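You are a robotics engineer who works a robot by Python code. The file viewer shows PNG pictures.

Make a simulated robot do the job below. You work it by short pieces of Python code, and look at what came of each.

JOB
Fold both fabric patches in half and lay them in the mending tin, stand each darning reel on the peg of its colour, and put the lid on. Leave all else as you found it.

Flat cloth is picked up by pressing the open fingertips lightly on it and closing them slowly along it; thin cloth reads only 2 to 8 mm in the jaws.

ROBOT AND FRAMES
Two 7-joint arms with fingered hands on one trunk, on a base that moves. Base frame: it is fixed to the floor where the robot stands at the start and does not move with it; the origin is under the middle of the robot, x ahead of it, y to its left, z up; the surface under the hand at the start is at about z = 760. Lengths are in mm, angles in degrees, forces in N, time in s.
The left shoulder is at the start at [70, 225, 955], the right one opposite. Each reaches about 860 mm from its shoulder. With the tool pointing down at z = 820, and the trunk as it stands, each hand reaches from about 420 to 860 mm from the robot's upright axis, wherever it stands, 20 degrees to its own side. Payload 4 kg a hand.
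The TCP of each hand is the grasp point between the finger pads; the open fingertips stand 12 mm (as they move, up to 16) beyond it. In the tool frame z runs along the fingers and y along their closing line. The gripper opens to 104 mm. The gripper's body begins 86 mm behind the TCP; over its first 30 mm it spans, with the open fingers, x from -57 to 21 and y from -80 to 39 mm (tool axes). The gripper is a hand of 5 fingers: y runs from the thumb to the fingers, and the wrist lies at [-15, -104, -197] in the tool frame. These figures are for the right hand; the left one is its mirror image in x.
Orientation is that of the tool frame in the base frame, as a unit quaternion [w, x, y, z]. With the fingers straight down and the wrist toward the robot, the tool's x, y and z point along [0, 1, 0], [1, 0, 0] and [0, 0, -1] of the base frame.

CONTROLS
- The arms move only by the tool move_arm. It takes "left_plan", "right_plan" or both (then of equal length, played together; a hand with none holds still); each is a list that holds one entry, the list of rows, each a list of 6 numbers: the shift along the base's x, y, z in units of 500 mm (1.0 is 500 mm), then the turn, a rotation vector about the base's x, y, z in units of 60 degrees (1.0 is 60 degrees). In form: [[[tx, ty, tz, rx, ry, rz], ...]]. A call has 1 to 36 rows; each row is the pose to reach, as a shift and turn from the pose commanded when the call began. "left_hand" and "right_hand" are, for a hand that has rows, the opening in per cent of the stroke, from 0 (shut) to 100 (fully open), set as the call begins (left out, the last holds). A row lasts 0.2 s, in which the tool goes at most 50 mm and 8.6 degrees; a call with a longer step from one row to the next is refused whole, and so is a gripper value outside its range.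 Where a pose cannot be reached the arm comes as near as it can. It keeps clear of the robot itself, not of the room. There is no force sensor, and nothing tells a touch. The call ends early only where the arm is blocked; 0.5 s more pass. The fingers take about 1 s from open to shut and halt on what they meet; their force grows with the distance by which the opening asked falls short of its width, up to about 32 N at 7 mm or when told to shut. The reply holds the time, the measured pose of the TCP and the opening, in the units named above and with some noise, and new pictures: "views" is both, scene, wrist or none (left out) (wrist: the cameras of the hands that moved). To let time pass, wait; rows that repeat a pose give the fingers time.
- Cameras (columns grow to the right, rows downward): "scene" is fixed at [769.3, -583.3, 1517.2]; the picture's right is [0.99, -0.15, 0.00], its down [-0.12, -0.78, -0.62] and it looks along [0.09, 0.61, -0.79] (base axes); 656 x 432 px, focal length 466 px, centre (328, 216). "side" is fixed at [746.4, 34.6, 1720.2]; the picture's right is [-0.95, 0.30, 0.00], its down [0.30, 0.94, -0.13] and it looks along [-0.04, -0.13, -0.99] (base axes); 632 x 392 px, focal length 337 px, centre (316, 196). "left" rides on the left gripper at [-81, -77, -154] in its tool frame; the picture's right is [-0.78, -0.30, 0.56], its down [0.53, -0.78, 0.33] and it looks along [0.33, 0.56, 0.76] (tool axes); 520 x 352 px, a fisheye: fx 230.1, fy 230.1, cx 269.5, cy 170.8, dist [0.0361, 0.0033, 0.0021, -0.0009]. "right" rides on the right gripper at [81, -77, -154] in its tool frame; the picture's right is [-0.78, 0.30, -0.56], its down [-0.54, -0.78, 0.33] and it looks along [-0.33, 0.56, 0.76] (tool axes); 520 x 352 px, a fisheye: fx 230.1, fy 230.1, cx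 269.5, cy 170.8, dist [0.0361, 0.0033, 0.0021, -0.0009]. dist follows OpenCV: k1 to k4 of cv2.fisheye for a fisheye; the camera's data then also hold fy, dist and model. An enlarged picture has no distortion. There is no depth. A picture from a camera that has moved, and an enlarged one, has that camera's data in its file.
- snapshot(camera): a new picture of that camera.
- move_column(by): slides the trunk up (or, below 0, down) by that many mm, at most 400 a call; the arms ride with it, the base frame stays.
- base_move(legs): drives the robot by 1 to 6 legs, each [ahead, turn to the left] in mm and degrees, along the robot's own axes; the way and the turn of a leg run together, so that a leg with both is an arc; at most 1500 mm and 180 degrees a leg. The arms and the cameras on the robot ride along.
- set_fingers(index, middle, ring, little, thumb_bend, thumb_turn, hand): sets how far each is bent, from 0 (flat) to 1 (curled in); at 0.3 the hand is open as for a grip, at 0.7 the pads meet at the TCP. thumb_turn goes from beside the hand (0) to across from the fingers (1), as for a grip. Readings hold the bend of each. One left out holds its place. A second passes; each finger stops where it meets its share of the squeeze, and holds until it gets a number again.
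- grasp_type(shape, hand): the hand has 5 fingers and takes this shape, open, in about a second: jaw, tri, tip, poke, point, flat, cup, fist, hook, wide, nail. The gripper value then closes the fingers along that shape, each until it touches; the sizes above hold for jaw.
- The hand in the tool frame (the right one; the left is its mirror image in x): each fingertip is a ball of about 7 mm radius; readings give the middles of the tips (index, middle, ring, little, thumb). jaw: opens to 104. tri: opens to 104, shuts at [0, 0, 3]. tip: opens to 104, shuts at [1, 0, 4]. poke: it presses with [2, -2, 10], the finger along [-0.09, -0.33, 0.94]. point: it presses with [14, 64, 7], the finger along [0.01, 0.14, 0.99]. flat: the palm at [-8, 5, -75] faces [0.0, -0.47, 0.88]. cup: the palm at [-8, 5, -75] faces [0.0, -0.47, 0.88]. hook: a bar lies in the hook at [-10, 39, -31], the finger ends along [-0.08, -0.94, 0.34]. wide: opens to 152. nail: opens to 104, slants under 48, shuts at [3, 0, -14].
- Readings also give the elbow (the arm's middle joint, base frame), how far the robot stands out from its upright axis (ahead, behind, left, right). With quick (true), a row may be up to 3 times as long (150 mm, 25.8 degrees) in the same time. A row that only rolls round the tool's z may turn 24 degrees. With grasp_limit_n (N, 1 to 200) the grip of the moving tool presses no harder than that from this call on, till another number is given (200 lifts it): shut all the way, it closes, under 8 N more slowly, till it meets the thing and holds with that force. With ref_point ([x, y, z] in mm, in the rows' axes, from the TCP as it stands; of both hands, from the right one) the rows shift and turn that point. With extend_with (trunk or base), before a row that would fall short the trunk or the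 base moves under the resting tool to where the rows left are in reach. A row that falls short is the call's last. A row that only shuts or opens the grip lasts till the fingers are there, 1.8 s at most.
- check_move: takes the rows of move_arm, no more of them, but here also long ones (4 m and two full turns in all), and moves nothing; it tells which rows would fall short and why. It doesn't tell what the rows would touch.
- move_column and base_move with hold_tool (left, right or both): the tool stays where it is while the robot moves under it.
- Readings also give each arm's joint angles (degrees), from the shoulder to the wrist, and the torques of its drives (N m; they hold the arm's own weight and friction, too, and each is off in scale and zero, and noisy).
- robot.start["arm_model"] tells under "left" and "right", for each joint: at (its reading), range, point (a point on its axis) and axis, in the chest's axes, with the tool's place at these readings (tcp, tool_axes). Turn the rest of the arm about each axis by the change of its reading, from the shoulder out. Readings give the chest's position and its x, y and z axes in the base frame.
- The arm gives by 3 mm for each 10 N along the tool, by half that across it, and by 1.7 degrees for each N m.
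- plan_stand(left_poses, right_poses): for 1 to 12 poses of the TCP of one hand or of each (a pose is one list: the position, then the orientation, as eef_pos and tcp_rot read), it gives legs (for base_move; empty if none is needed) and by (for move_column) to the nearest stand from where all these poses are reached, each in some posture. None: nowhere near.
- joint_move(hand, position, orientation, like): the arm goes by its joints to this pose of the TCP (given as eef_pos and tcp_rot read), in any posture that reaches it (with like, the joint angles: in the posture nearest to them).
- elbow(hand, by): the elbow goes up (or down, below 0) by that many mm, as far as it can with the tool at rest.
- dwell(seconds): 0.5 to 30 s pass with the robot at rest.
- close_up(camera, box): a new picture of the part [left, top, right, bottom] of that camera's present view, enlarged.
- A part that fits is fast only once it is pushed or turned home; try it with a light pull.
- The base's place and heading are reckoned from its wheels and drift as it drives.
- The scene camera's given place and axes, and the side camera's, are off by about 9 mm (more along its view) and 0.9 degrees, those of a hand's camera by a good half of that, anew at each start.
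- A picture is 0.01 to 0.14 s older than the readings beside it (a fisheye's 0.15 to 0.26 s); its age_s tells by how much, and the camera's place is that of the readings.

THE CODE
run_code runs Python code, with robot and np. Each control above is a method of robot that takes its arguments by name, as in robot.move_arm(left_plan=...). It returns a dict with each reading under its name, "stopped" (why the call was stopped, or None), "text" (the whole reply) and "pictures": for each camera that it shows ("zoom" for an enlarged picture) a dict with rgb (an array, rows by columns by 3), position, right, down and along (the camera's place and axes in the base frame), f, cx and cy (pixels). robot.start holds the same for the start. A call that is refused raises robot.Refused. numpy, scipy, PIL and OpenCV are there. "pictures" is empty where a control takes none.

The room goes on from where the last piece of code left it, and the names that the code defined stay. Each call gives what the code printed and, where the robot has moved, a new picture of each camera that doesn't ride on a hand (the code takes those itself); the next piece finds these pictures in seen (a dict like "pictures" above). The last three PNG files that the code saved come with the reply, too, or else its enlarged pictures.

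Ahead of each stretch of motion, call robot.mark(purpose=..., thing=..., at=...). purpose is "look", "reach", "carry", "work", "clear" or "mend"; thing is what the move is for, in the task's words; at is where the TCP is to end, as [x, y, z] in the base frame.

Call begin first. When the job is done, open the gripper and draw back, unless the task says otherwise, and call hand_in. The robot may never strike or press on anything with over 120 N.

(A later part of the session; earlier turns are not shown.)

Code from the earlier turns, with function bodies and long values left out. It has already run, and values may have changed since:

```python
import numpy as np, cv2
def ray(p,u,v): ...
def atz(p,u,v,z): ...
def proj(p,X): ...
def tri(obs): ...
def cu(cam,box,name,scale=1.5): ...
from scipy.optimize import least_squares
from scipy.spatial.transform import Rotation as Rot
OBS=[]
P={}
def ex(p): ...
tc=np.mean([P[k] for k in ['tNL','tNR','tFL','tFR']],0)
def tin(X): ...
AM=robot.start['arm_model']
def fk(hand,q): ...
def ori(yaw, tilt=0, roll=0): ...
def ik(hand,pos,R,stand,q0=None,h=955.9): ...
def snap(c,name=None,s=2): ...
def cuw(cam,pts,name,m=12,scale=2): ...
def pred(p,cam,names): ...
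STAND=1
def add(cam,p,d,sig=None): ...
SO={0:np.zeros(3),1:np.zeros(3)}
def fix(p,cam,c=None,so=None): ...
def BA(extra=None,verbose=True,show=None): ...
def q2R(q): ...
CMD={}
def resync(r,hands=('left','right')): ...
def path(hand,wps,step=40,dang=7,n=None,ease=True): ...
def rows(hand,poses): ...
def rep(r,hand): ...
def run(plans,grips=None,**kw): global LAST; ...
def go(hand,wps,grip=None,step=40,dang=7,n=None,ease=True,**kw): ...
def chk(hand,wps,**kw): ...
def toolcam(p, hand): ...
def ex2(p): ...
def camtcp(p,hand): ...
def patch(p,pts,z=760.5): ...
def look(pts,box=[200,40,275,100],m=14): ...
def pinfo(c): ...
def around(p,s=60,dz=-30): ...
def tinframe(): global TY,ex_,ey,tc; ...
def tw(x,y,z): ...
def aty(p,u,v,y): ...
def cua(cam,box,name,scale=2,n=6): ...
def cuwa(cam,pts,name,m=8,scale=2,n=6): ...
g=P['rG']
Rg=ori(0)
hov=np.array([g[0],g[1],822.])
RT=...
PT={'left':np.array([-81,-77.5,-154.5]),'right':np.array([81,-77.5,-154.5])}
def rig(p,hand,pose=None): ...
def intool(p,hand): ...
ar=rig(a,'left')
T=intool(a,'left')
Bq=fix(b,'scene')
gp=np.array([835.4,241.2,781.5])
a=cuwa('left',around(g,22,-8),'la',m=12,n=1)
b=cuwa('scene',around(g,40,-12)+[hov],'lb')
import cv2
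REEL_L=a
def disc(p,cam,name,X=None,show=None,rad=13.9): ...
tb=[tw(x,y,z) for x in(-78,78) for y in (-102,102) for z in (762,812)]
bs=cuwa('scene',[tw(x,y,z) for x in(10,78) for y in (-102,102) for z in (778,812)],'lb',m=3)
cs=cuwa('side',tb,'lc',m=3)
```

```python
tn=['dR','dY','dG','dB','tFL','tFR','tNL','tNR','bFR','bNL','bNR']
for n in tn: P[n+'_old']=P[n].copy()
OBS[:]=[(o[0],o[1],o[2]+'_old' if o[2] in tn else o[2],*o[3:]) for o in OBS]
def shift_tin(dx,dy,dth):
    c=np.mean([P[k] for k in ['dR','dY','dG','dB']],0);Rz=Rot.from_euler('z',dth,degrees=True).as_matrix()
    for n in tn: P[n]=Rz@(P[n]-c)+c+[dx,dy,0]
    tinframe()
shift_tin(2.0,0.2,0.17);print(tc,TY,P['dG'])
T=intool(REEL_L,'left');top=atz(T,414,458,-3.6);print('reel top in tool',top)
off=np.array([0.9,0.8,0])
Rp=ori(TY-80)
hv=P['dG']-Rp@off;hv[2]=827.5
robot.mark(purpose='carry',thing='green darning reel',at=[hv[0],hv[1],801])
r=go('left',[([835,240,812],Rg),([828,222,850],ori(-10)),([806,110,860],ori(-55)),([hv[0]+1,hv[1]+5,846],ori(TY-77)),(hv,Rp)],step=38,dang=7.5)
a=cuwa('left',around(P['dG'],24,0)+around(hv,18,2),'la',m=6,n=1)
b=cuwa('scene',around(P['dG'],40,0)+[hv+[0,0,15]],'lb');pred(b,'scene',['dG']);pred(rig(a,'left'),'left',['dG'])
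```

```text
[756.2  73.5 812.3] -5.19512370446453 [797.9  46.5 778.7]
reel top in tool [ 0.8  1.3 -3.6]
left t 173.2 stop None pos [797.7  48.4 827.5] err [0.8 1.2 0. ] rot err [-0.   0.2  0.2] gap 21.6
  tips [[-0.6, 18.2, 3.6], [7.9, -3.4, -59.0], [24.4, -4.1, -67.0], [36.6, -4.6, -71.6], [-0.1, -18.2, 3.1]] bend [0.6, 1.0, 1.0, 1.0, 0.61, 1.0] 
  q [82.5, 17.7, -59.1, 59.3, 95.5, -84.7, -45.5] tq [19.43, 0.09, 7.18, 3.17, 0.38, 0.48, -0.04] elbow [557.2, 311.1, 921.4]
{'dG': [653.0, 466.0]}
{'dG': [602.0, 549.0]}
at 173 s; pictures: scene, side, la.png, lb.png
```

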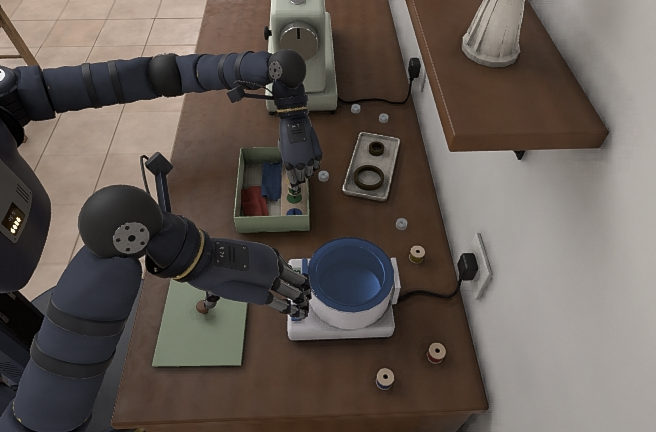

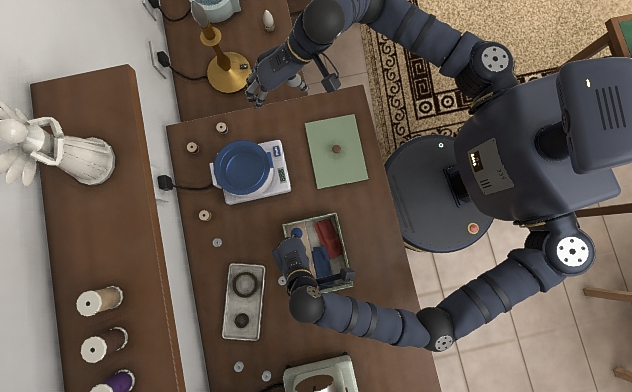

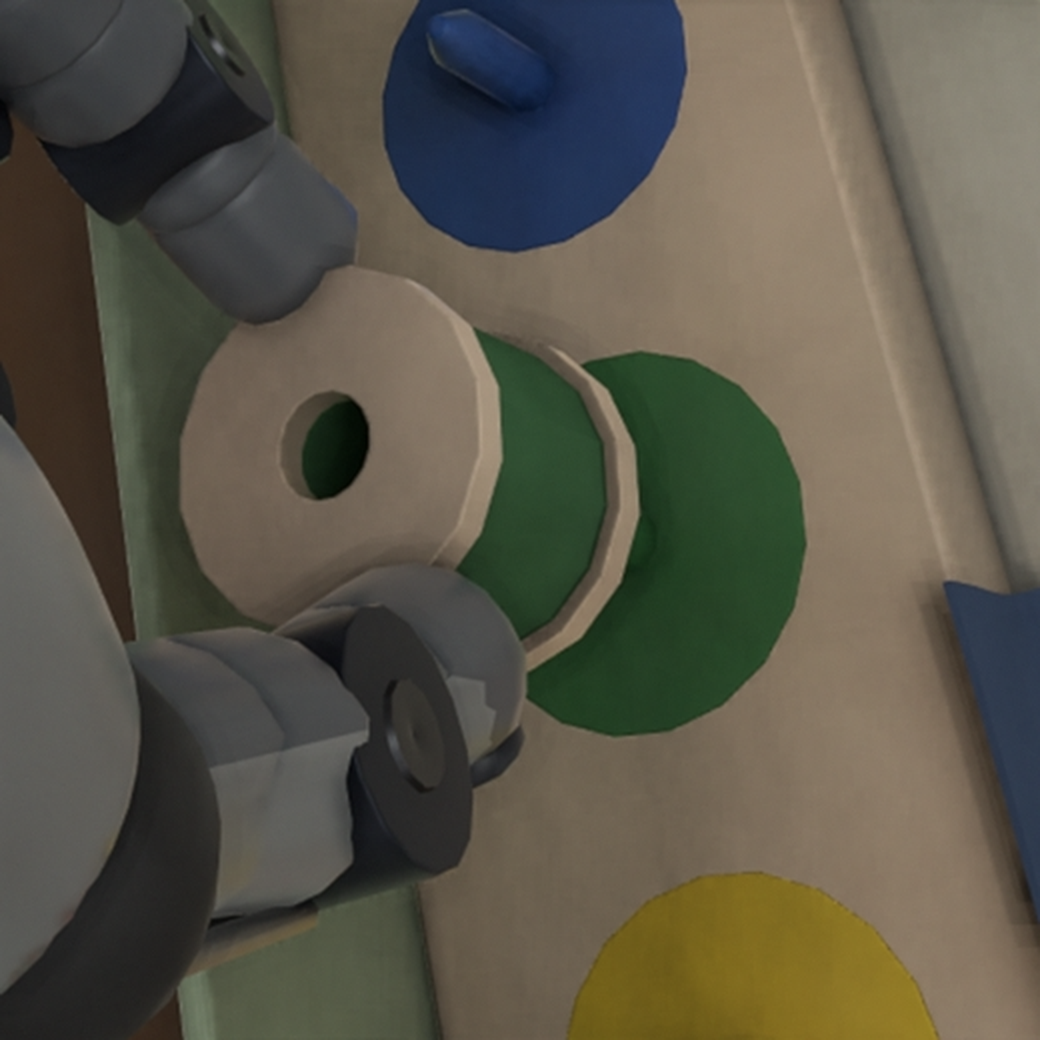

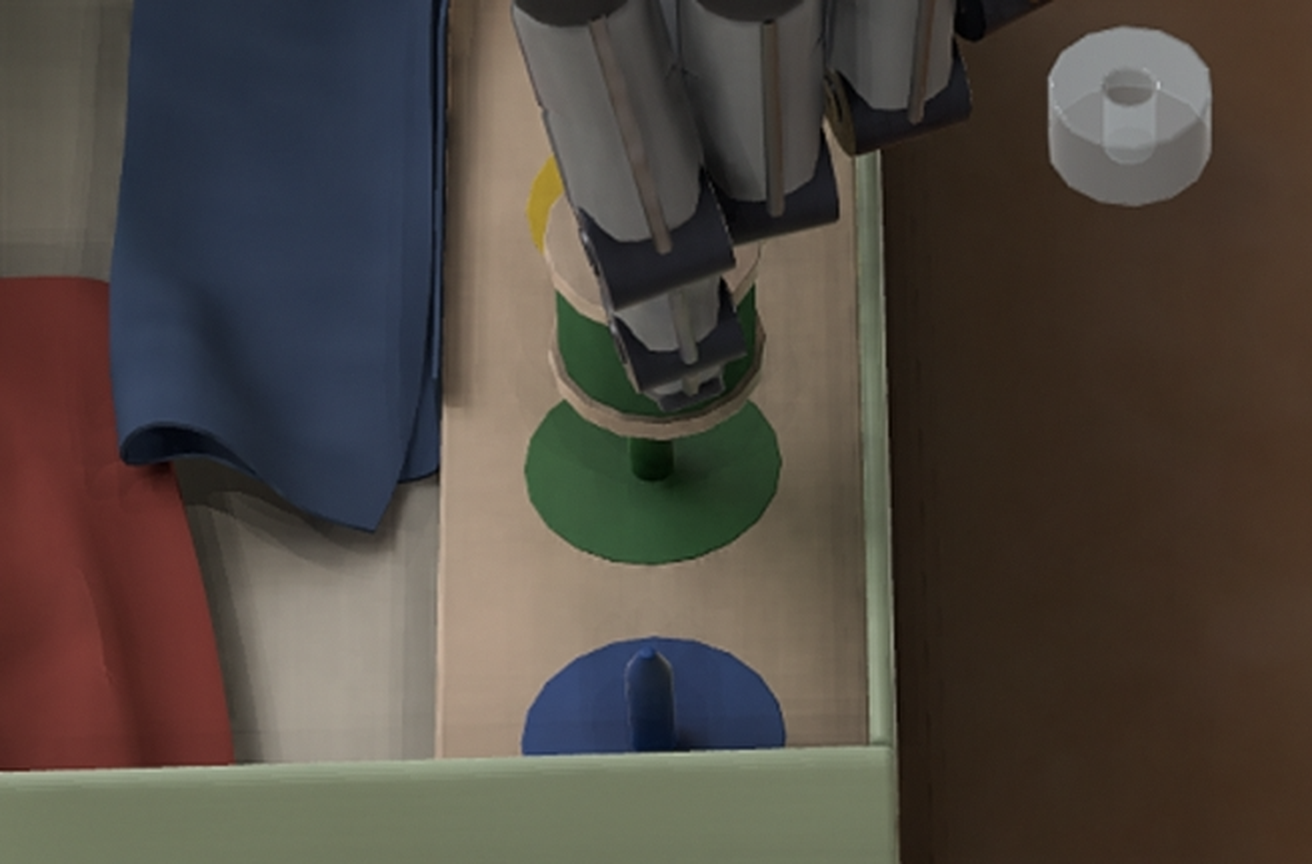

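```python
A=fix(rig(a,'left'),'left');Bq=fix(b,'scene')
C,rad,inl,uv=disc(rig(a,'left'),'left','dG',rad=16.6);print('disc by hand cam',C-P['dG'],rad,inl,uv)
print('top',tri([(A,325,446),(Bq,653,240)]))
def circ(p,c,n,r,N=72):
    n=np.array(n)/np.linalg.norm(n);e1=np.cross(n,[0,1,0]);e1/=np.linalg.norm(e1);e2=np.cross(n,e1)
    return np.array([proj(p,c+r*(np.cos(t)*e1+np.sin(t)*e2)) for t in np.linspace(0,2*np.pi,N)])
def fitreel(obs,x0,R=13.65,H=24.5):
    # obs: (picture, height above the reel's bottom, [(u,v)..]) rim points; x = bottom centre, tilt
    def res(x):
        n=np.array([x[3],x[4],1.]);n/=np.linalg.norm(n);out=[]
        for p,h,pts,*rr in obs:
            c=x[:3]+h*n
            for u,v in pts:
                o,d=ray(p,u,v);X=o+d*((c-o)@n)/(d@n);out.append(np.linalg.norm(X-c)-(rr[0] if rr else R))
        return np.array(out)
    s=least_squares(res,np.r_[x0,0,0],x_scale=[1,1,1,.04,.04]);n=np.array([s.x[3],s.x[4],1.]);n/=np.linalg.norm(n)
    print('bottom',s.x[:3],'top',s.x[:3]+H*n,'tilt deg',np.degrees(s.x[3:]),'rms',round(np.sqrt((s.fun**2).mean()),2));return s.x[:3],n
bot,n=fitreel([(A,24.5,[(180,470),(205,370),(350,265),(450,315),(478,420),(460,520),(225,590)]),(A,24.5,[(280,455),(330,391),(369,435),(318,499)],4.05),
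 (A,0,[(636,455),(638,520),(618,585),(580,640),(600,385)]),(Bq,0,[(660,440),(600,425),(720,422),(560,388),(758,378)]),(Bq,24.5,[(544,235),(762,235),(560,275)])],P['dG']+[0,0,22])
print(bot-P['dG'])
```

```text
disc by hand cam [-2.7  0.3  0. ] 16.630980283831676 0.6888888888888889 [628.7 539.7]
top (array([799.1,  46. , 822.9]), [0.8, 0.8])
bottom [798.6  47.6 798.7] top [798.7  46.  823.1] tilt deg [ 0.1 -3.9] rms 0.82
[ 0.7  1.1 19.9]
at 173 s; pictures: none, as the robot has not moved
```

```python
a2=cuwa('left',around(P['dG'],24,0)+around(hv,18,2),'la',m=6,n=1)
b2=cuwa('scene',around(P['dG'],40,0)+[hv+[0,0,15]],'lb')
print(a['age_s'] if 'age_s' in a else None, a2.get('age_s'))
```

```text
0.204 0.204
at 173 s; pictures: la.png, lb.png
```

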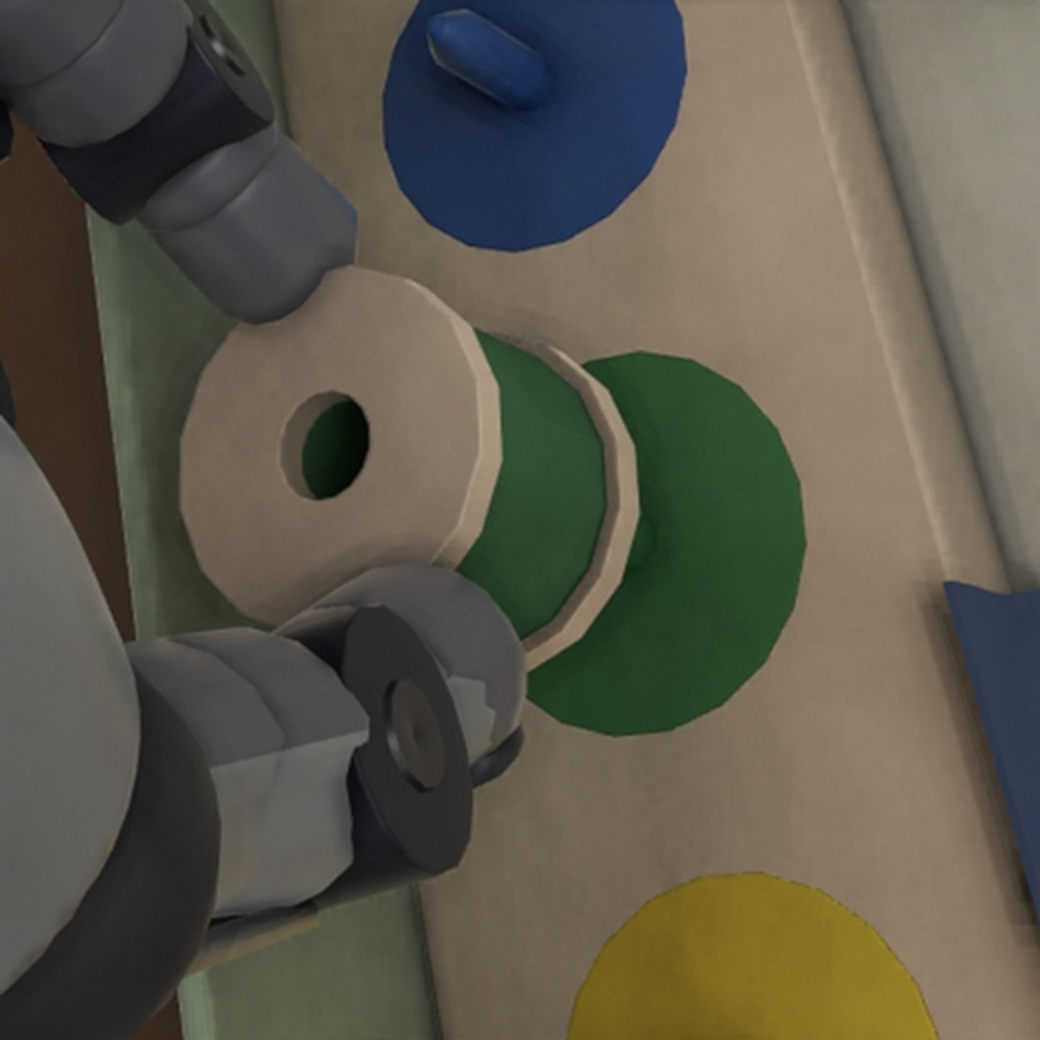

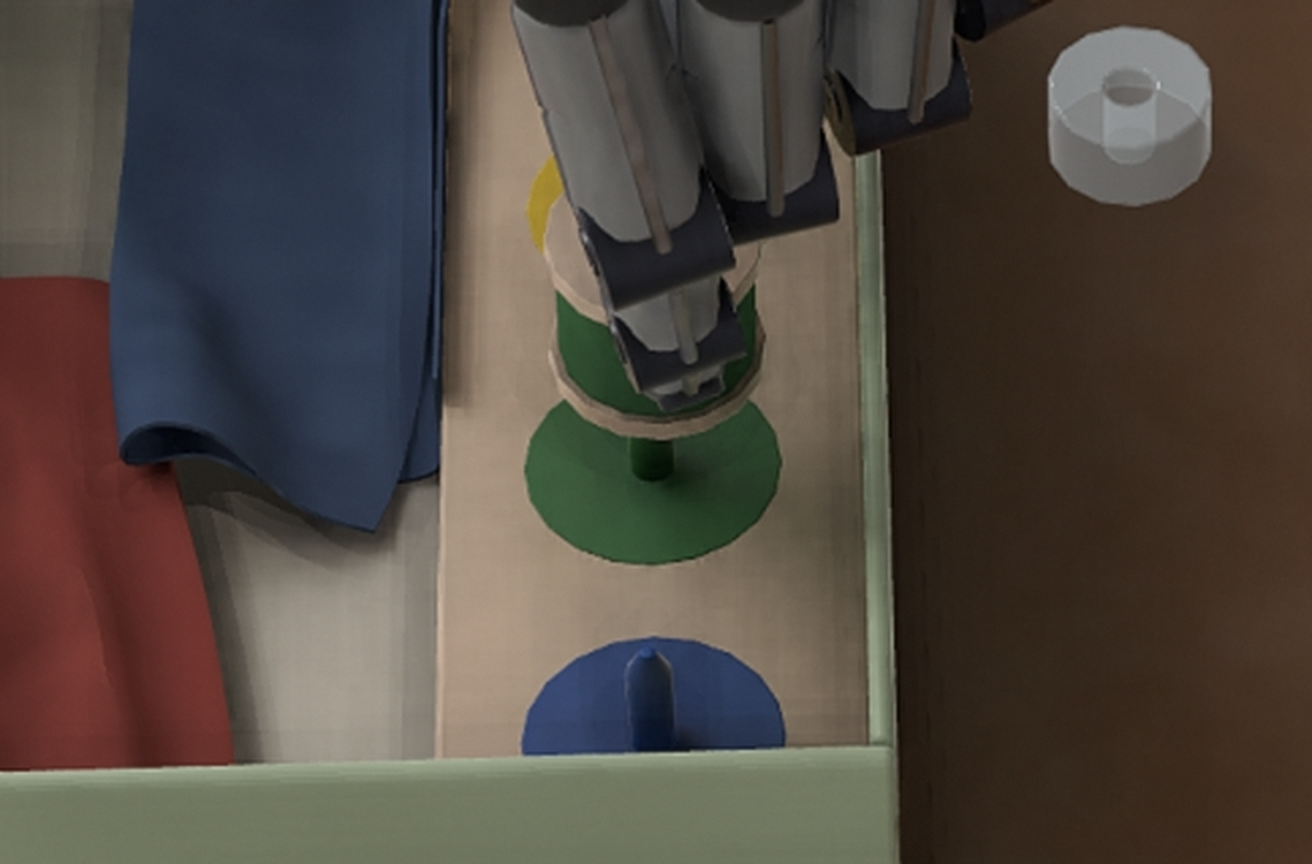

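```python
p1=hv+[-0.9,-1.2,-1.5];p2=p1.copy();p2[2]=808.5
r=go('left',[(p1,Rp),(p2,Rp)],step=6)
a=cuwa('left',around(P['dG'],24,0)+around(p2,18,2),'la',m=6,n=1)
b=cuwa('scene',around(P['dG'],40,0)+[hv+[0,0,15]],'lb')
```

```text
left t 174.3 stop None pos [796.7  46.4 808.6] err [0.7 0.4 0.1] rot err [-0.1  0.2 -0.2] gap 22.3
  tips [[-0.8, 17.8, 4.0], [7.9, -3.4, -59.0], [24.4, -4.1, -67.0], [36.6, -4.6, -71.6], [0.5, -19.0, 2.3]] bend [0.61, 1.0, 1.0, 1.0, 0.61, 1.0] 
  q [81.5, 18.4, -61.2, 60.0, 96.6, -82.6, -46.4] tq [19.44, -0.29, 7.47, 3.04, 0.44, 0.47, -0.07] elbow [552.6, 311.9, 918.1]
at 174 s; pictures: scene, side, la.png, lb.png
```

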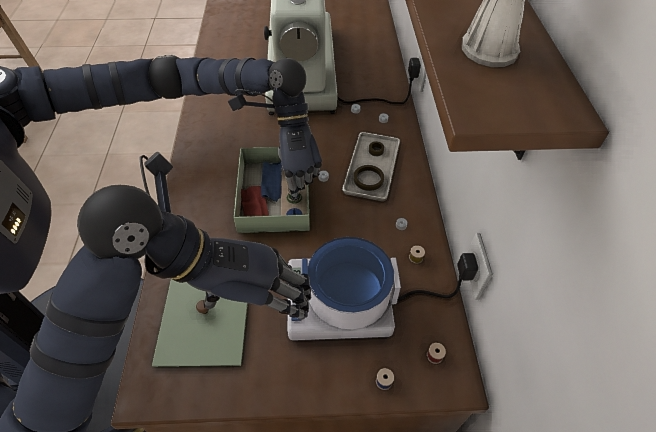

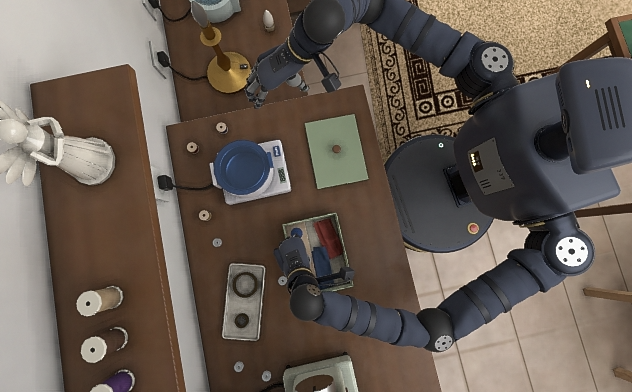

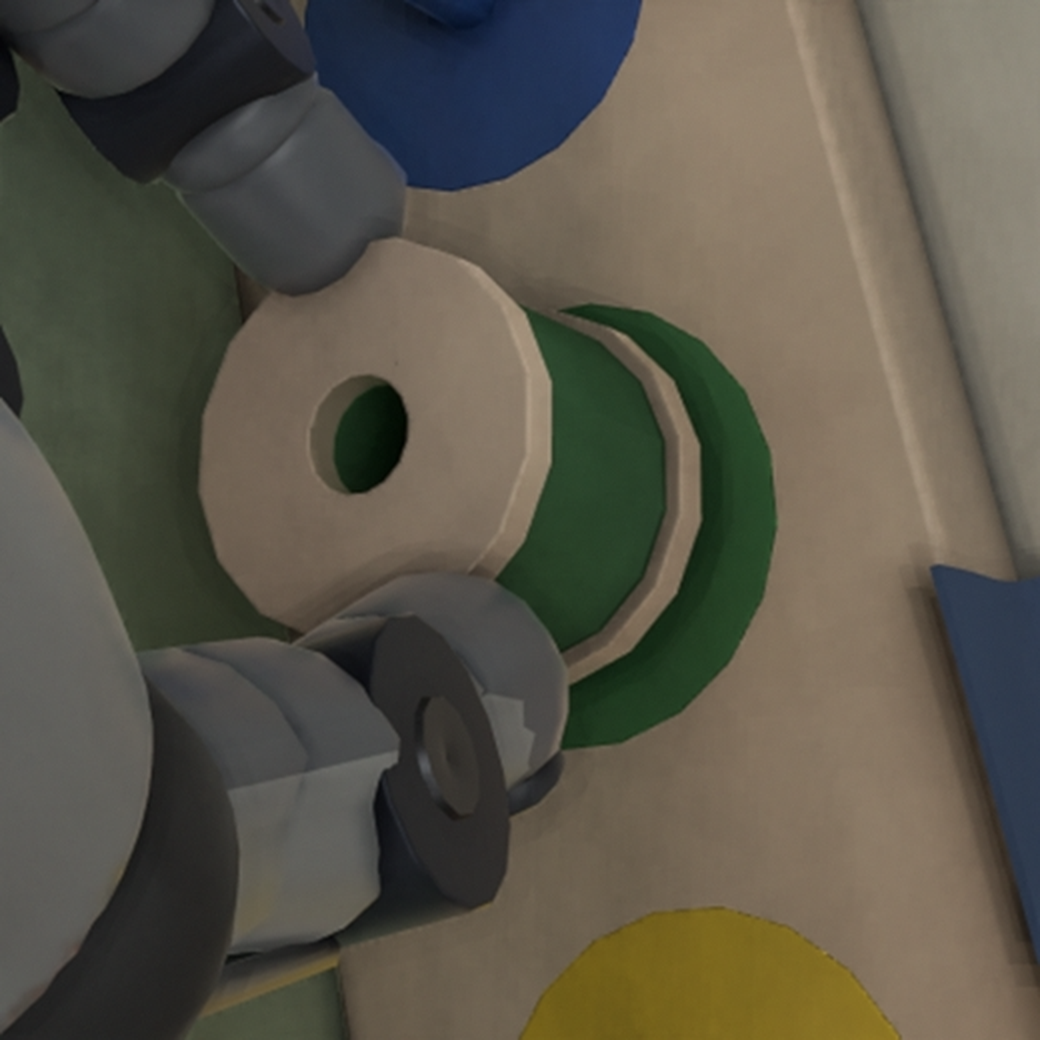

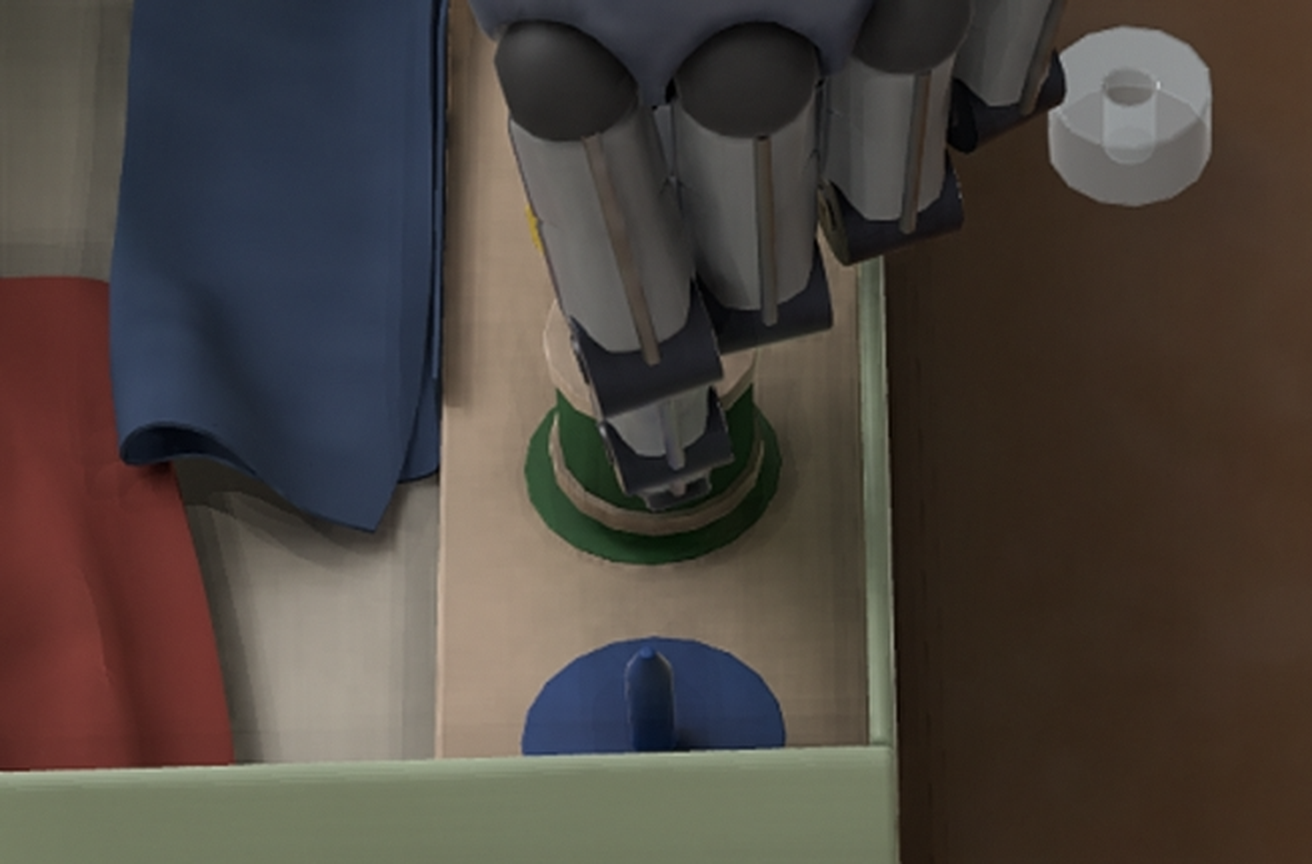

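```python
print('top in tool now',atz(intool(a,'left'),358,434,4.5),'before',atz(intool(a2,'left'),325,446,4.5))
robot.mark(purpose='clear',thing='green darning reel',at=[p2[0],p2[1],850])
p3=p2-[0,0,1.5]
r=run({'left':[(p3,Rp)]*3},{'left':34})
a=cuwa('left',around(P['dG'],24,0)+around(p2,18,2),'la',m=6,n=1)
b=cuwa('scene',around(P['dG'],40,0)+[hv+[0,0,15]],'lb')
```

```text
top in tool now [1.5 1.3 4.5] before [1.2 1.5 4.5]
left t 175.4 stop None pos [797.2  45.2 806.8] err [ 1.2 -0.8 -0.2] rot err [-0.1  0.2 -0.2] gap 34.3
  tips [[-0.9, 25.1, 4.5], [8.4, -4.6, -52.1], [25.4, -7.1, -61.6], [37.1, -7.4, -66.5], [1.3, -24.6, 2.5]] bend [0.56, 0.96, 0.99, 1.0, 0.57, 1.0] 
  q [81.4, 18.4, -61.2, 60.0, 96.5, -82.5, -46.5] tq [19.89, 0.07, 7.28, 3.05, 0.49, 0.35, -0.03] elbow [554.6, 314.6, 915.7]
at 175 s; pictures: scene, side, la.png, lb.png
```

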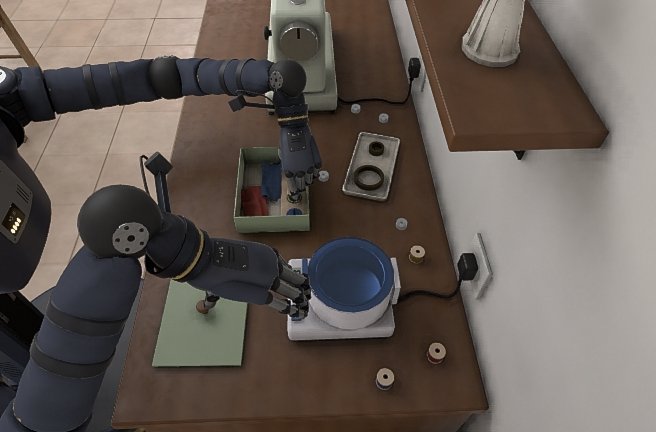

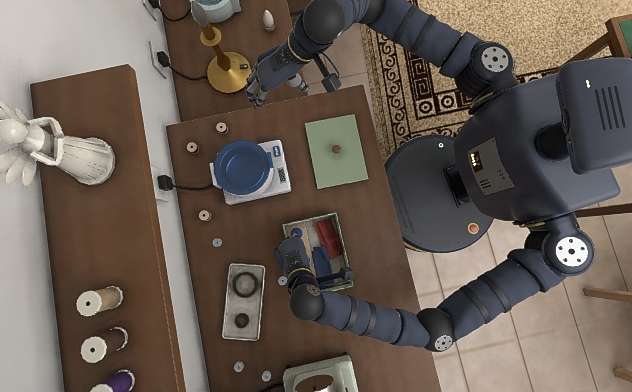

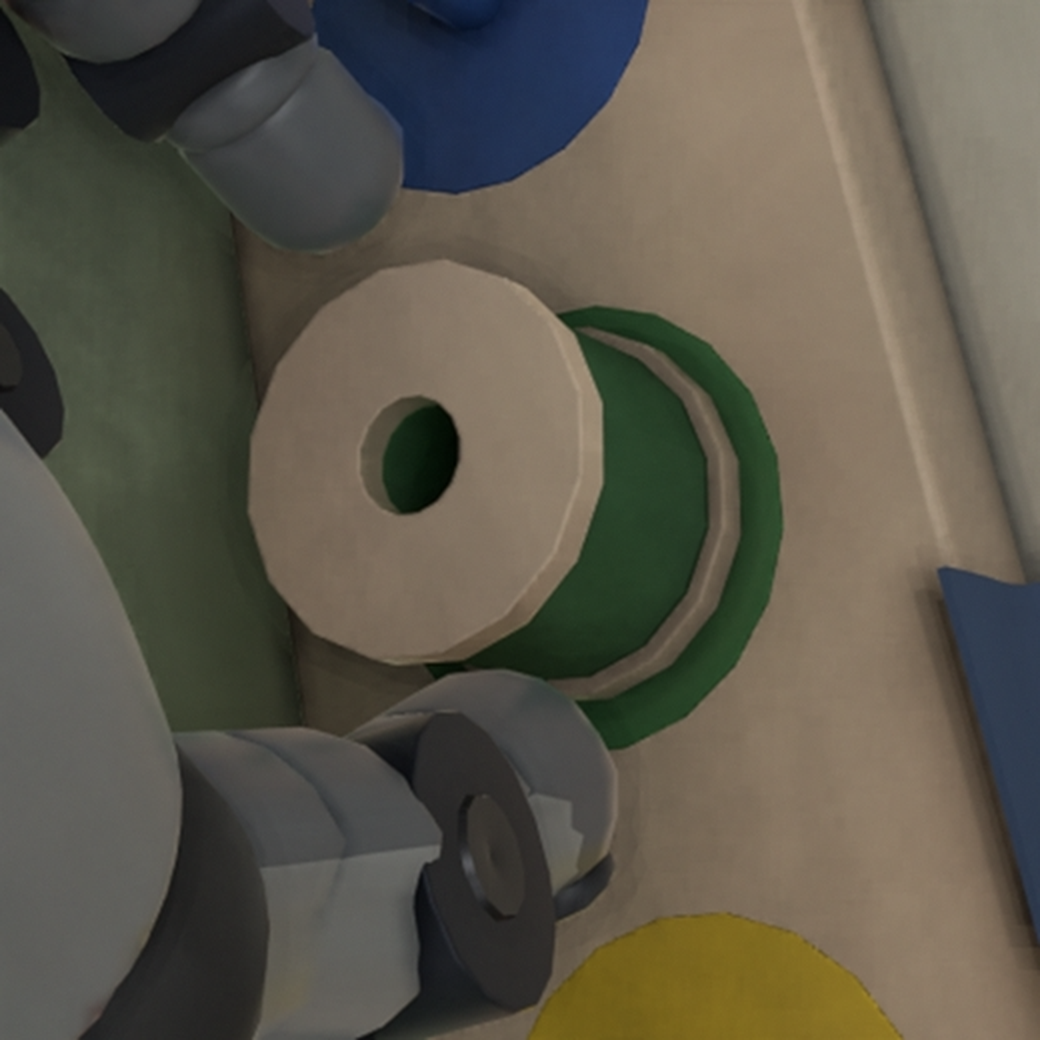

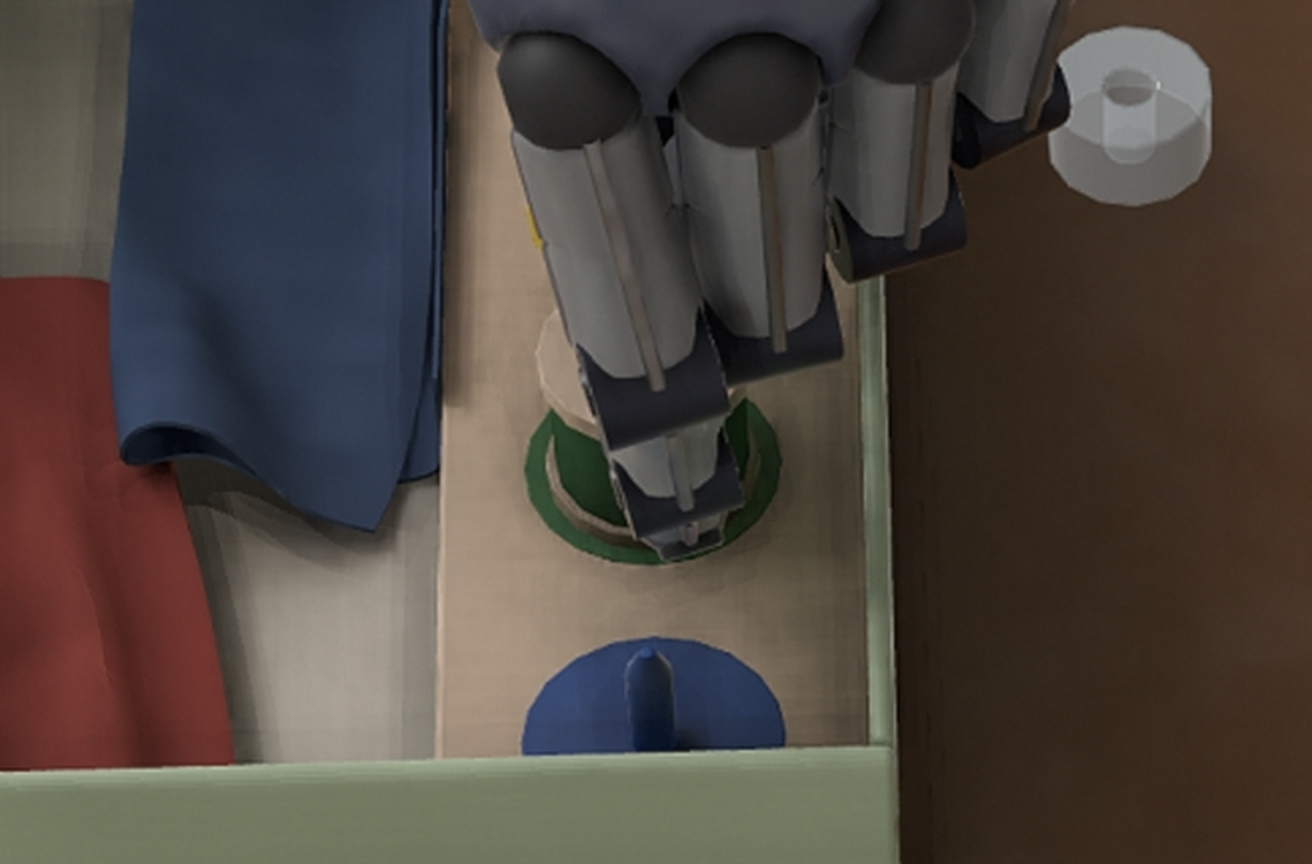

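```python
park=np.array([660,190,920.])
robot.mark(purpose='clear',thing='green darning reel',at=park.tolist())
r=go('left',[(p3+[0,0,40],Rp),(p3+[-35,35,80],ori(-72)),(park,ori(-35))],step=40,dang=7.5)
q0=r['right_joint angles']
print(AM['right']['range'])
for hd in (18,22):
  st=(165.8,-0.8,hd);print('heading',hd)
  for nm,pos,yaws in [('rY',P['rY']+[0,0,-6],(-15,0,15)),('rR',P['rR']+[0,0,-6],(-25,-10,5)),('rB',P['rB']+[0,0,-6],(-40,-25,0,20)),('dY',P['dY']+[0,0,30],(-50,40,55,70)),('dR',P['dR']+[0,0,30],(-50,40)),('dB',P['dB']+[0,0,30],(-50,40)),('knob',P['knob']+[0,0,-5],(0,20,35,50)),('tin',tc+[0,0,15],(0,20,35,50))]:
    for y in yaws:
        q,e=ik('right',pos,ori(y),st,q0);print('  ',nm,y,np.round(q).tolist(),round(e,1))
```

```text
left t 177.8 stop None pos [659. 191. 919.] err [-1.  1. -1.] rot err [-0.1 -0.1  0.2] gap 35.2
  tips [[-0.9, 25.1, 4.5], [8.2, -2.9, -47.6], [24.6, -6.8, -55.9], [36.7, -8.7, -62.9], [-0.1, -26.3, 3.0]] bend [0.55, 0.93, 0.95, 0.96, 0.56, 1.0] 
  q [86.9, 55.1, -55.0, 113.8, 86.9, -86.3, 23.0] tq [12.79, -0.21, 7.71, -0.73, -0.35, 0.49, -0.04] elbow [438.1, 484.5, 957.1]
[[-66.0, 170.0], [-23.0, 147.0], [-147.0, 147.0], [2.0, 144.0], [-164.0, 164.0], [-115.0, 115.0], [-172.0, 172.0]]
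heading 18
   rY -15 [85.0, 26.0, -65.0, 34.0, -135.0, 70.0, -139.0] 0.0
   rY 0 [83.0, 29.0, -61.0, 36.0, -129.0, 65.0, -157.0] 0.0
   rY 15 [94.0, 33.0, -96.0, 36.0, -90.0, 53.0, -172.0] 5.3
   rR -25 [81.0, 46.0, -60.0, 41.0, -133.0, 70.0, -143.0] 0.0
   rR -10 [80.0, 48.0, -57.0, 41.0, -125.0, 66.0, -162.0] 0.0
   rR 5 [96.0, 54.0, -99.0, 45.0, -90.0, 51.0, -172.0] 16.4
   rB -40 [71.0, 64.0, -58.0, 76.0, -136.0, 86.0, -116.0] 0.0
   rB -25 [69.0, 67.0, -57.0, 77.0, -129.0, 77.0, -130.0] 0.0
   rB 0 [67.0, 71.0, -54.0, 74.0, -113.0, 66.0, -161.0] 0.0
   rB 20 [115.0, 74.0, -121.0, 78.0, -90.0, 47.0, -172.0] 41.0
   dY -50 [93.0, 10.0, -86.0, 67.0, -122.0, 115.0, -64.0] 0.0
   dY 40 [76.0, 31.0, -60.0, 90.0, -122.0, 80.0, -151.0] 0.0
   dY 55 [74.0, 31.0, -57.0, 86.0, -113.0, 77.0, -170.0] 0.0
   dY 70 [100.0, 38.0, -96.0, 90.0, -90.0, 52.0, -172.0] 41.7
   dR -50 [91.0, 0.0, -80.0, 54.0, -130.0, 115.0, -69.0] 0.0
   dR 40 [78.0, 24.0, -62.0, 83.0, -124.0, 79.0, -150.0] 0.0
   dB -50 [95.0, 27.0, -88.0, 86.0, -118.0, 115.0, -61.0] 0.0
   dB 40 [71.0, 45.0, -55.0, 100.0, -116.0, 79.0, -155.0] 0.0
   knob 0 [135.0, 89.0, -127.0, 144.0, -116.0, 84.0, -107.0] 22.4
   knob 20 [128.0, 99.0, -118.0, 144.0, -111.0, 74.0, -134.0] 9.0
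   knob 35 [81.0, 102.0, -76.0, 142.0, -101.0, 58.0, -152.0] 0.0
   knob 50 [78.0, 101.0, -73.0, 138.0, -90.0, 55.0, -172.0] 8.6
   tin 0 [79.0, 27.0, -64.0, 101.0, -135.0, 107.0, -105.0] 0.0
   tin 20 [77.0, 32.0, -61.0, 103.0, -129.0, 95.0, -123.0] 0.0
   tin 35 [76.0, 35.0, -59.0, 103.0, -123.0, 87.0, -139.0] 0.0
   tin 50 [75.0, 36.0, -56.0, 100.0, -114.0, 82.0, -157.0] 0.0
heading 22
   rY -15 [82.0, 34.0, -63.0, 43.0, -136.0, 73.0, -136.0] 0.0
   rY 0 [81.0, 37.0, -60.0, 44.0, -129.0, 68.0, -153.0] 0.0
   rY 15 [86.0, 40.0, -73.0, 41.0, -108.0, 60.0, -172.0] 0.0
   rR -25 [78.0, 53.0, -59.0, 48.0, -133.0, 71.0, -141.0] 0.0
   rR -10 [77.0, 55.0, -55.0, 47.0, -124.0, 67.0, -160.0] 0.0
   rR 5 [97.0, 60.0, -101.0, 49.0, -90.0, 52.0, -172.0] 12.9
   rB -40 [69.0, 71.0, -58.0, 79.0, -133.0, 85.0, -115.0] 0.0
   rB -25 [68.0, 75.0, -59.0, 80.0, -126.0, 75.0, -129.0] 0.0
   rB 0 [67.0, 79.0, -58.0, 77.0, -109.0, 63.0, -160.0] 0.0
   rB 20 [132.0, 79.0, -138.0, 81.0, -90.0, 47.0, -172.0] 41.3
   dY -50 [95.0, 17.0, -89.0, 73.0, -118.0, 115.0, -60.0] 0.0
   dY 40 [74.0, 37.0, -58.0, 94.0, -121.0, 81.0, -149.0] 0.0
   dY 55 [73.0, 38.0, -55.0, 90.0, -112.0, 77.0, -168.0] 0.0
   dY 70 [100.0, 44.0, -96.0, 93.0, -90.0, 53.0, -172.0] 36.5
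   dR -50 [93.0, 8.0, -86.0, 61.0, -123.0, 115.0, -64.0] 0.0
   dR 40 [76.0, 30.0, -60.0, 88.0, -124.0, 80.0, -148.0] 0.0
   dB -50 [97.0, 33.0, -91.0, 91.0, -115.0, 115.0, -58.0] 0.0
   dB 40 [70.0, 52.0, -54.0, 104.0, -115.0, 79.0, -153.0] 0.0
   knob 0 [138.0, 98.0, -126.0, 144.0, -115.0, 89.0, -113.0] 32.2
   knob 20 [136.0, 108.0, -121.0, 144.0, -109.0, 80.0, -140.0] 17.2
   knob 35 [86.0, 110.0, -80.0, 144.0, -99.0, 58.0, -155.0] 0.0
   knob 50 [84.0, 108.0, -78.0, 141.0, -90.0, 56.0, -172.0] 13.6
   tin 0 [78.0, 32.0, -62.0, 105.0, -135.0, 109.0, -104.0] 0.0
   tin 20 [76.0, 38.0, -59.0, 107.0, -129.0, 97.0, -122.0] 0.0
   tin 35 [75.0, 41.0, -57.0, 106.0, -122.0, 88.0, -137.0] 0.0
   tin 50 [73.0, 42.0, -55.0, 104.0, -114.0, 82.0, -155.0] 0.0
at 178 s; pictures: scene, side
```

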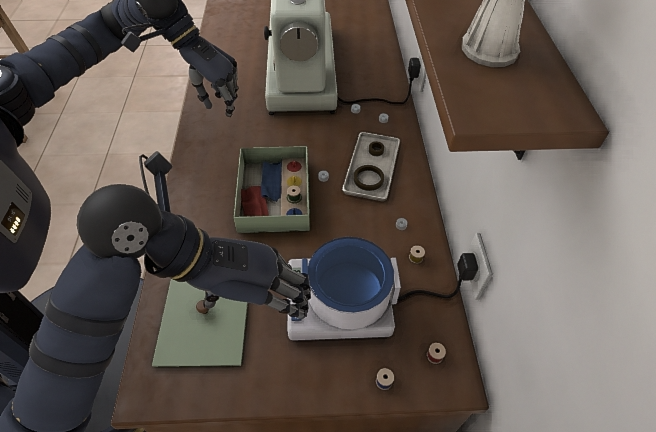

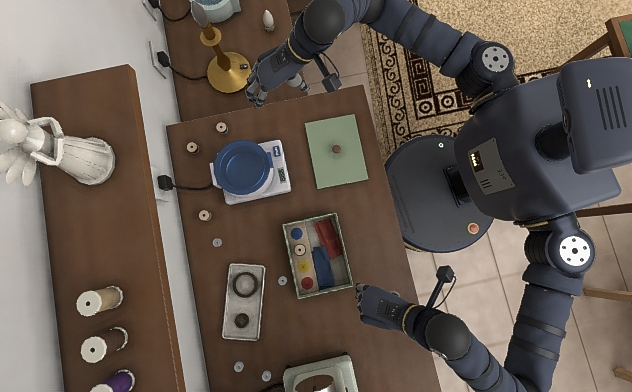

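```python
y=P['rY']
robot.mark(purpose='reach',thing='yellow darning reel',at=[y[0],y[1],777])
r=robot.base_move(legs=[[0,18]]);print(r['text'][:1500])
r=robot.grasp_type(shape='tip',hand='right');LAST=r
resync(r);rep(r,'right');print(r['robot x, y, heading'],r['chest position'],r['chest axes'])
STAND=2;SO[2]=np.zeros(3)
p=snap('right','la');pl=snap('left','lb')
```

```text
clock: 179.8
left_eef_pos: [582.6, 329.2, 919.0]
left_tcp_rot: [0.0, 0.807, 0.59, -0.002]
left_finger_gap: 35.2
left_shape: tip
left_bend: [0.55, 0.93, 0.95, 0.96, 0.56, 1.0]
left_fingertips: [[-0.9, 25.1, 4.5], [8.2, -2.9, -47.6], [24.6, -6.8, -55.9], [36.7, -8.7, -62.9], [-0.1, -26.3, 3.0]]
left_joint angles: [87.4, 56.0, -54.3, 115.9, 87.6, -86.8, 24.2]
left_joint torques: [12.01, 0.06, 7.6, -0.74, -0.4, 0.5, -0.04]
left_elbow: [276.0, 548.0, 956.5]
right_eef_pos: [787.4, -117.1, 993.8]
right_tcp_rot: [0.001, 0.592, 0.806, -0.001]
right_finger_gap: 104.0
right_shape: jaw
right_bend: [0.3, 0.3, 0.3, 0.3, 0.3, 0.97]
right_fingertips: [[5.5, 58.0, 3.9], [-11.6, 59.4, 4.3], [-27.9, 58.7, -0.4], [-42.9, 56.3, -19.0], [-0.4, -59.1, 2.4]]
right_joint angles: [92.5, 51.9, -47.4, 98.8, -109.3, 105.7, -143.8]
right_joint torques: [9.39, -1.1, 3.69, -1.15, -0.21, -0.75, -0.11]
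right_elbow: [579.4, -367.8, 980.8]
trunk travel left (down, up): [-451.0, 489.0]
robot x, y, heading: [170.1, 2.2, 17.4]
stands out: [633.0, 270.0, 568.0, 556.0]
chest position: [180.4, 4.8, 958.6]
chest axes: [[0.9542, 0.2989, -0.0131], [-0.2989, 0.9543, 0.0], [0.0125, 0.0039, 0.9999]]
right t 180.7 stop None pos [ 787.4 -116.6  993.9] err [0. 0. 0.] rot err [0. 0. 0.] gap 97.6
  tips [[-0.2, 57.7, 1.9], [-8.8, -3.0, -43.2], [-25.1, -7.0, -52.5], [-35.6, -9.0, -54.9], [-0.4, -59.1, 2.4]] bend [0.31, 0.9, 0.93, 0.91, 0.33, 0.97] 
  q [92.5, 51.9, -47.4, 98.8, -109.3, 105.7, -143.8] tq [9.79, -0.73, 3.63, -1.18, -0.21, -0.72, -0.15] elbow [579.4, -367.8, 980.8]
[170.1, 2.2, 17.4] [180.3, 5.1, 958.6] [[0.9542, 0.299, -0.0131], [-0.299, 0.9542, -0.0004], [0.0124, 0.0043, 0.9999]]
at 181 s; pictures: scene, side, la.png, lb.png
```

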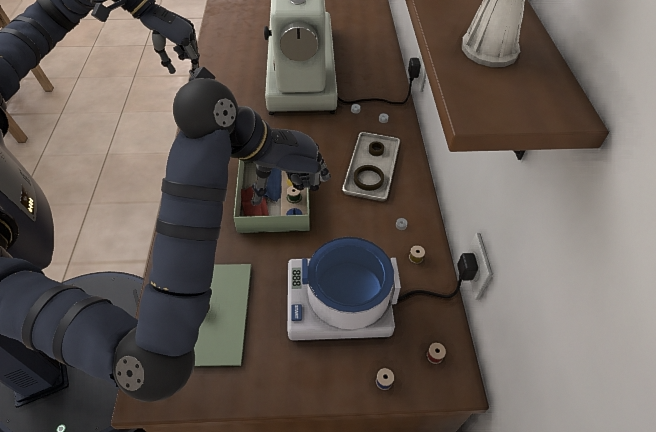

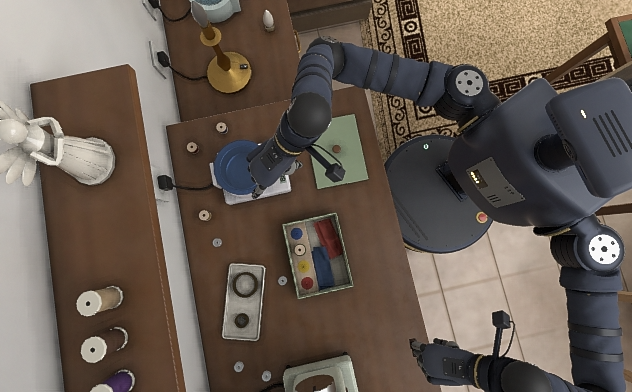

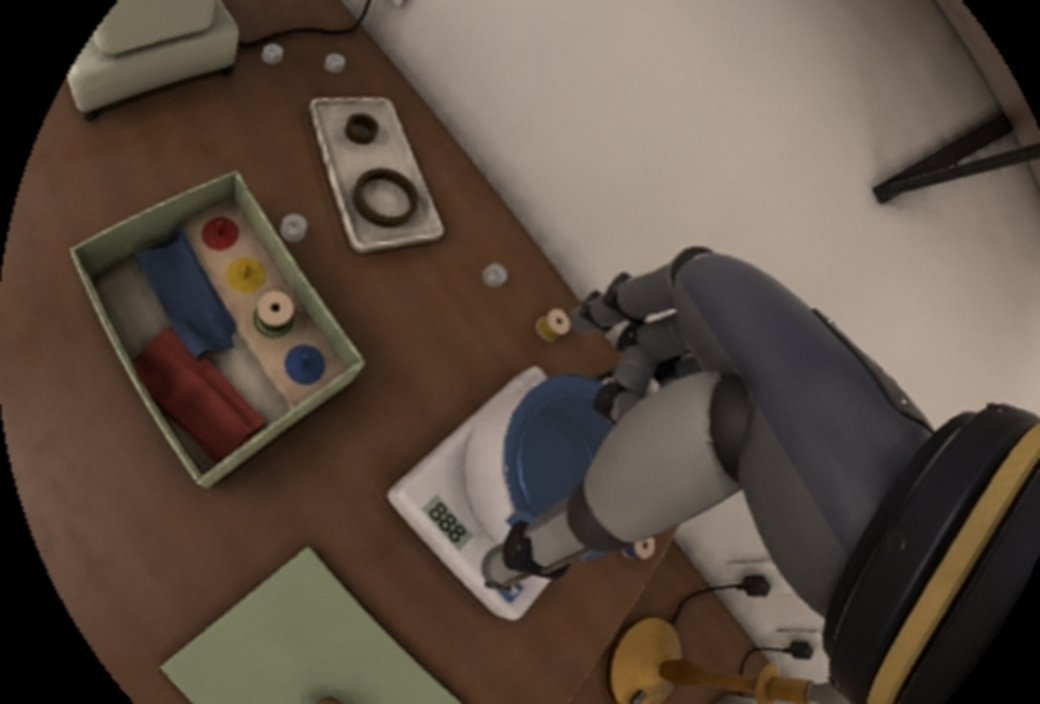

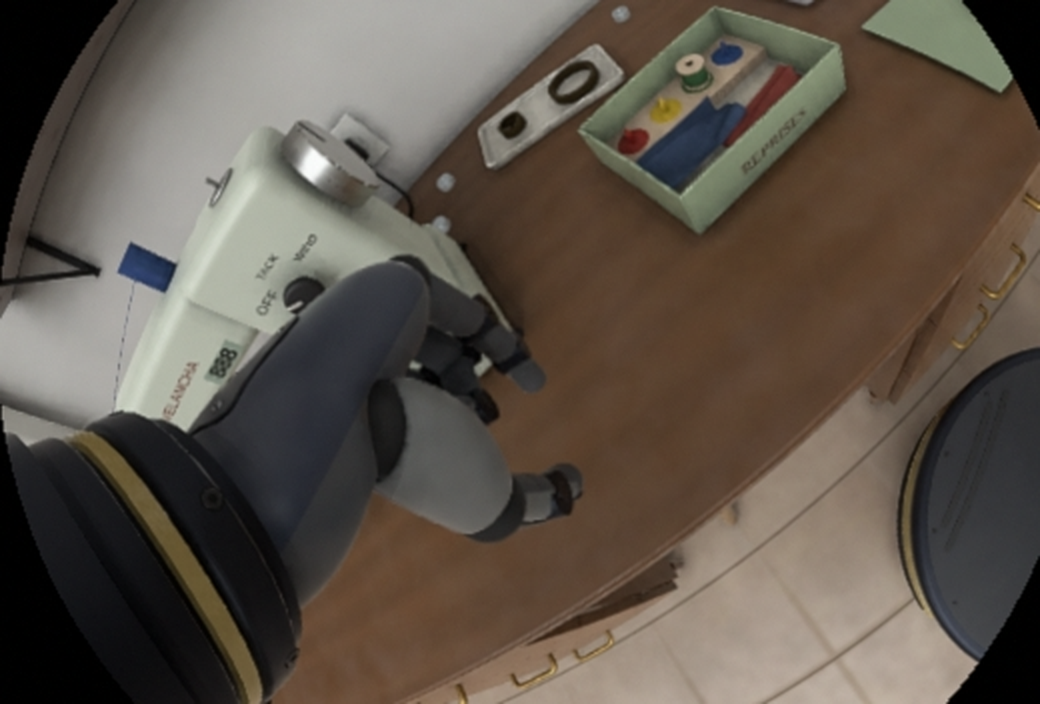

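```python
tb=[tw(x,y,z) for x in(-78,78) for y in (-102,102) for z in (762,812)]
a=cuwa('right',tb,'la',m=4,n=1);pred(a,'right',['dR','dY','dB','tFL','tFR','tNL','tNR'])
b=cuwa('left',tb,'lb',m=4,n=1);pred(b,'left',['dR','dY','dB','tFL','tFR','tNL','tNR'])
for p,cam in((a,'right'),(b,'left')):
    for n in ['dR','dY','dB']:
        C,rad,inl,uv=disc(p,cam,n,rad=16.6);print(n,cam,np.round(C-P[n],2).tolist(),round(rad,2),round(inl,2),uv)
    print(camtcp(p,cam)[0],CMD[cam][0])
c=cu('left',[250,130,500,352],'lc',1)
```

```text
{'dR': [685.0, 341.0], 'dY': [758.0, 428.0], 'dB': [896.0, 595.0], 'tFL': [710.0, 213.0], 'tFR': [1015.0, 588.0], 'tNL': [149.0, 327.0], 'tNR': [615.0, 846.0]}
{'dR': [175.0, 721.0], 'dY': [268.0, 624.0], 'dB': [467.0, 416.0], 'tFL': [34.0, 694.0], 'tFR': [451.0, 237.0], 'tNL': [292.0, 869.0], 'tNR': [887.0, 287.0]}
dR right [1.68, -2.55, 0.0] 16.25 0.98 [694. 344.]
dY right [1.51, -2.23, 0.0] 16.54 0.93 [764.9 430.1]
dB right [1.07, -1.66, 0.0] 15.98 1.0 [901.1 596.6]
[ 788.2 -116.7  992.7] [ 787.4 -116.6  993.9]
dR left [3.58, -2.64, 0.0] 16.42 0.93 [173.5 712.9]
dY left [3.28, -2.59, 0.0] 16.73 0.77 [266.3 616.1]
dB left [3.1, -2.97, 0.0] 16.39 0.91 [465.8 408. ]
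[583.5 330.  919.8] [580.7 329.8 918.8]
at 186 s; pictures: la.png, lb.png, lc.png
```

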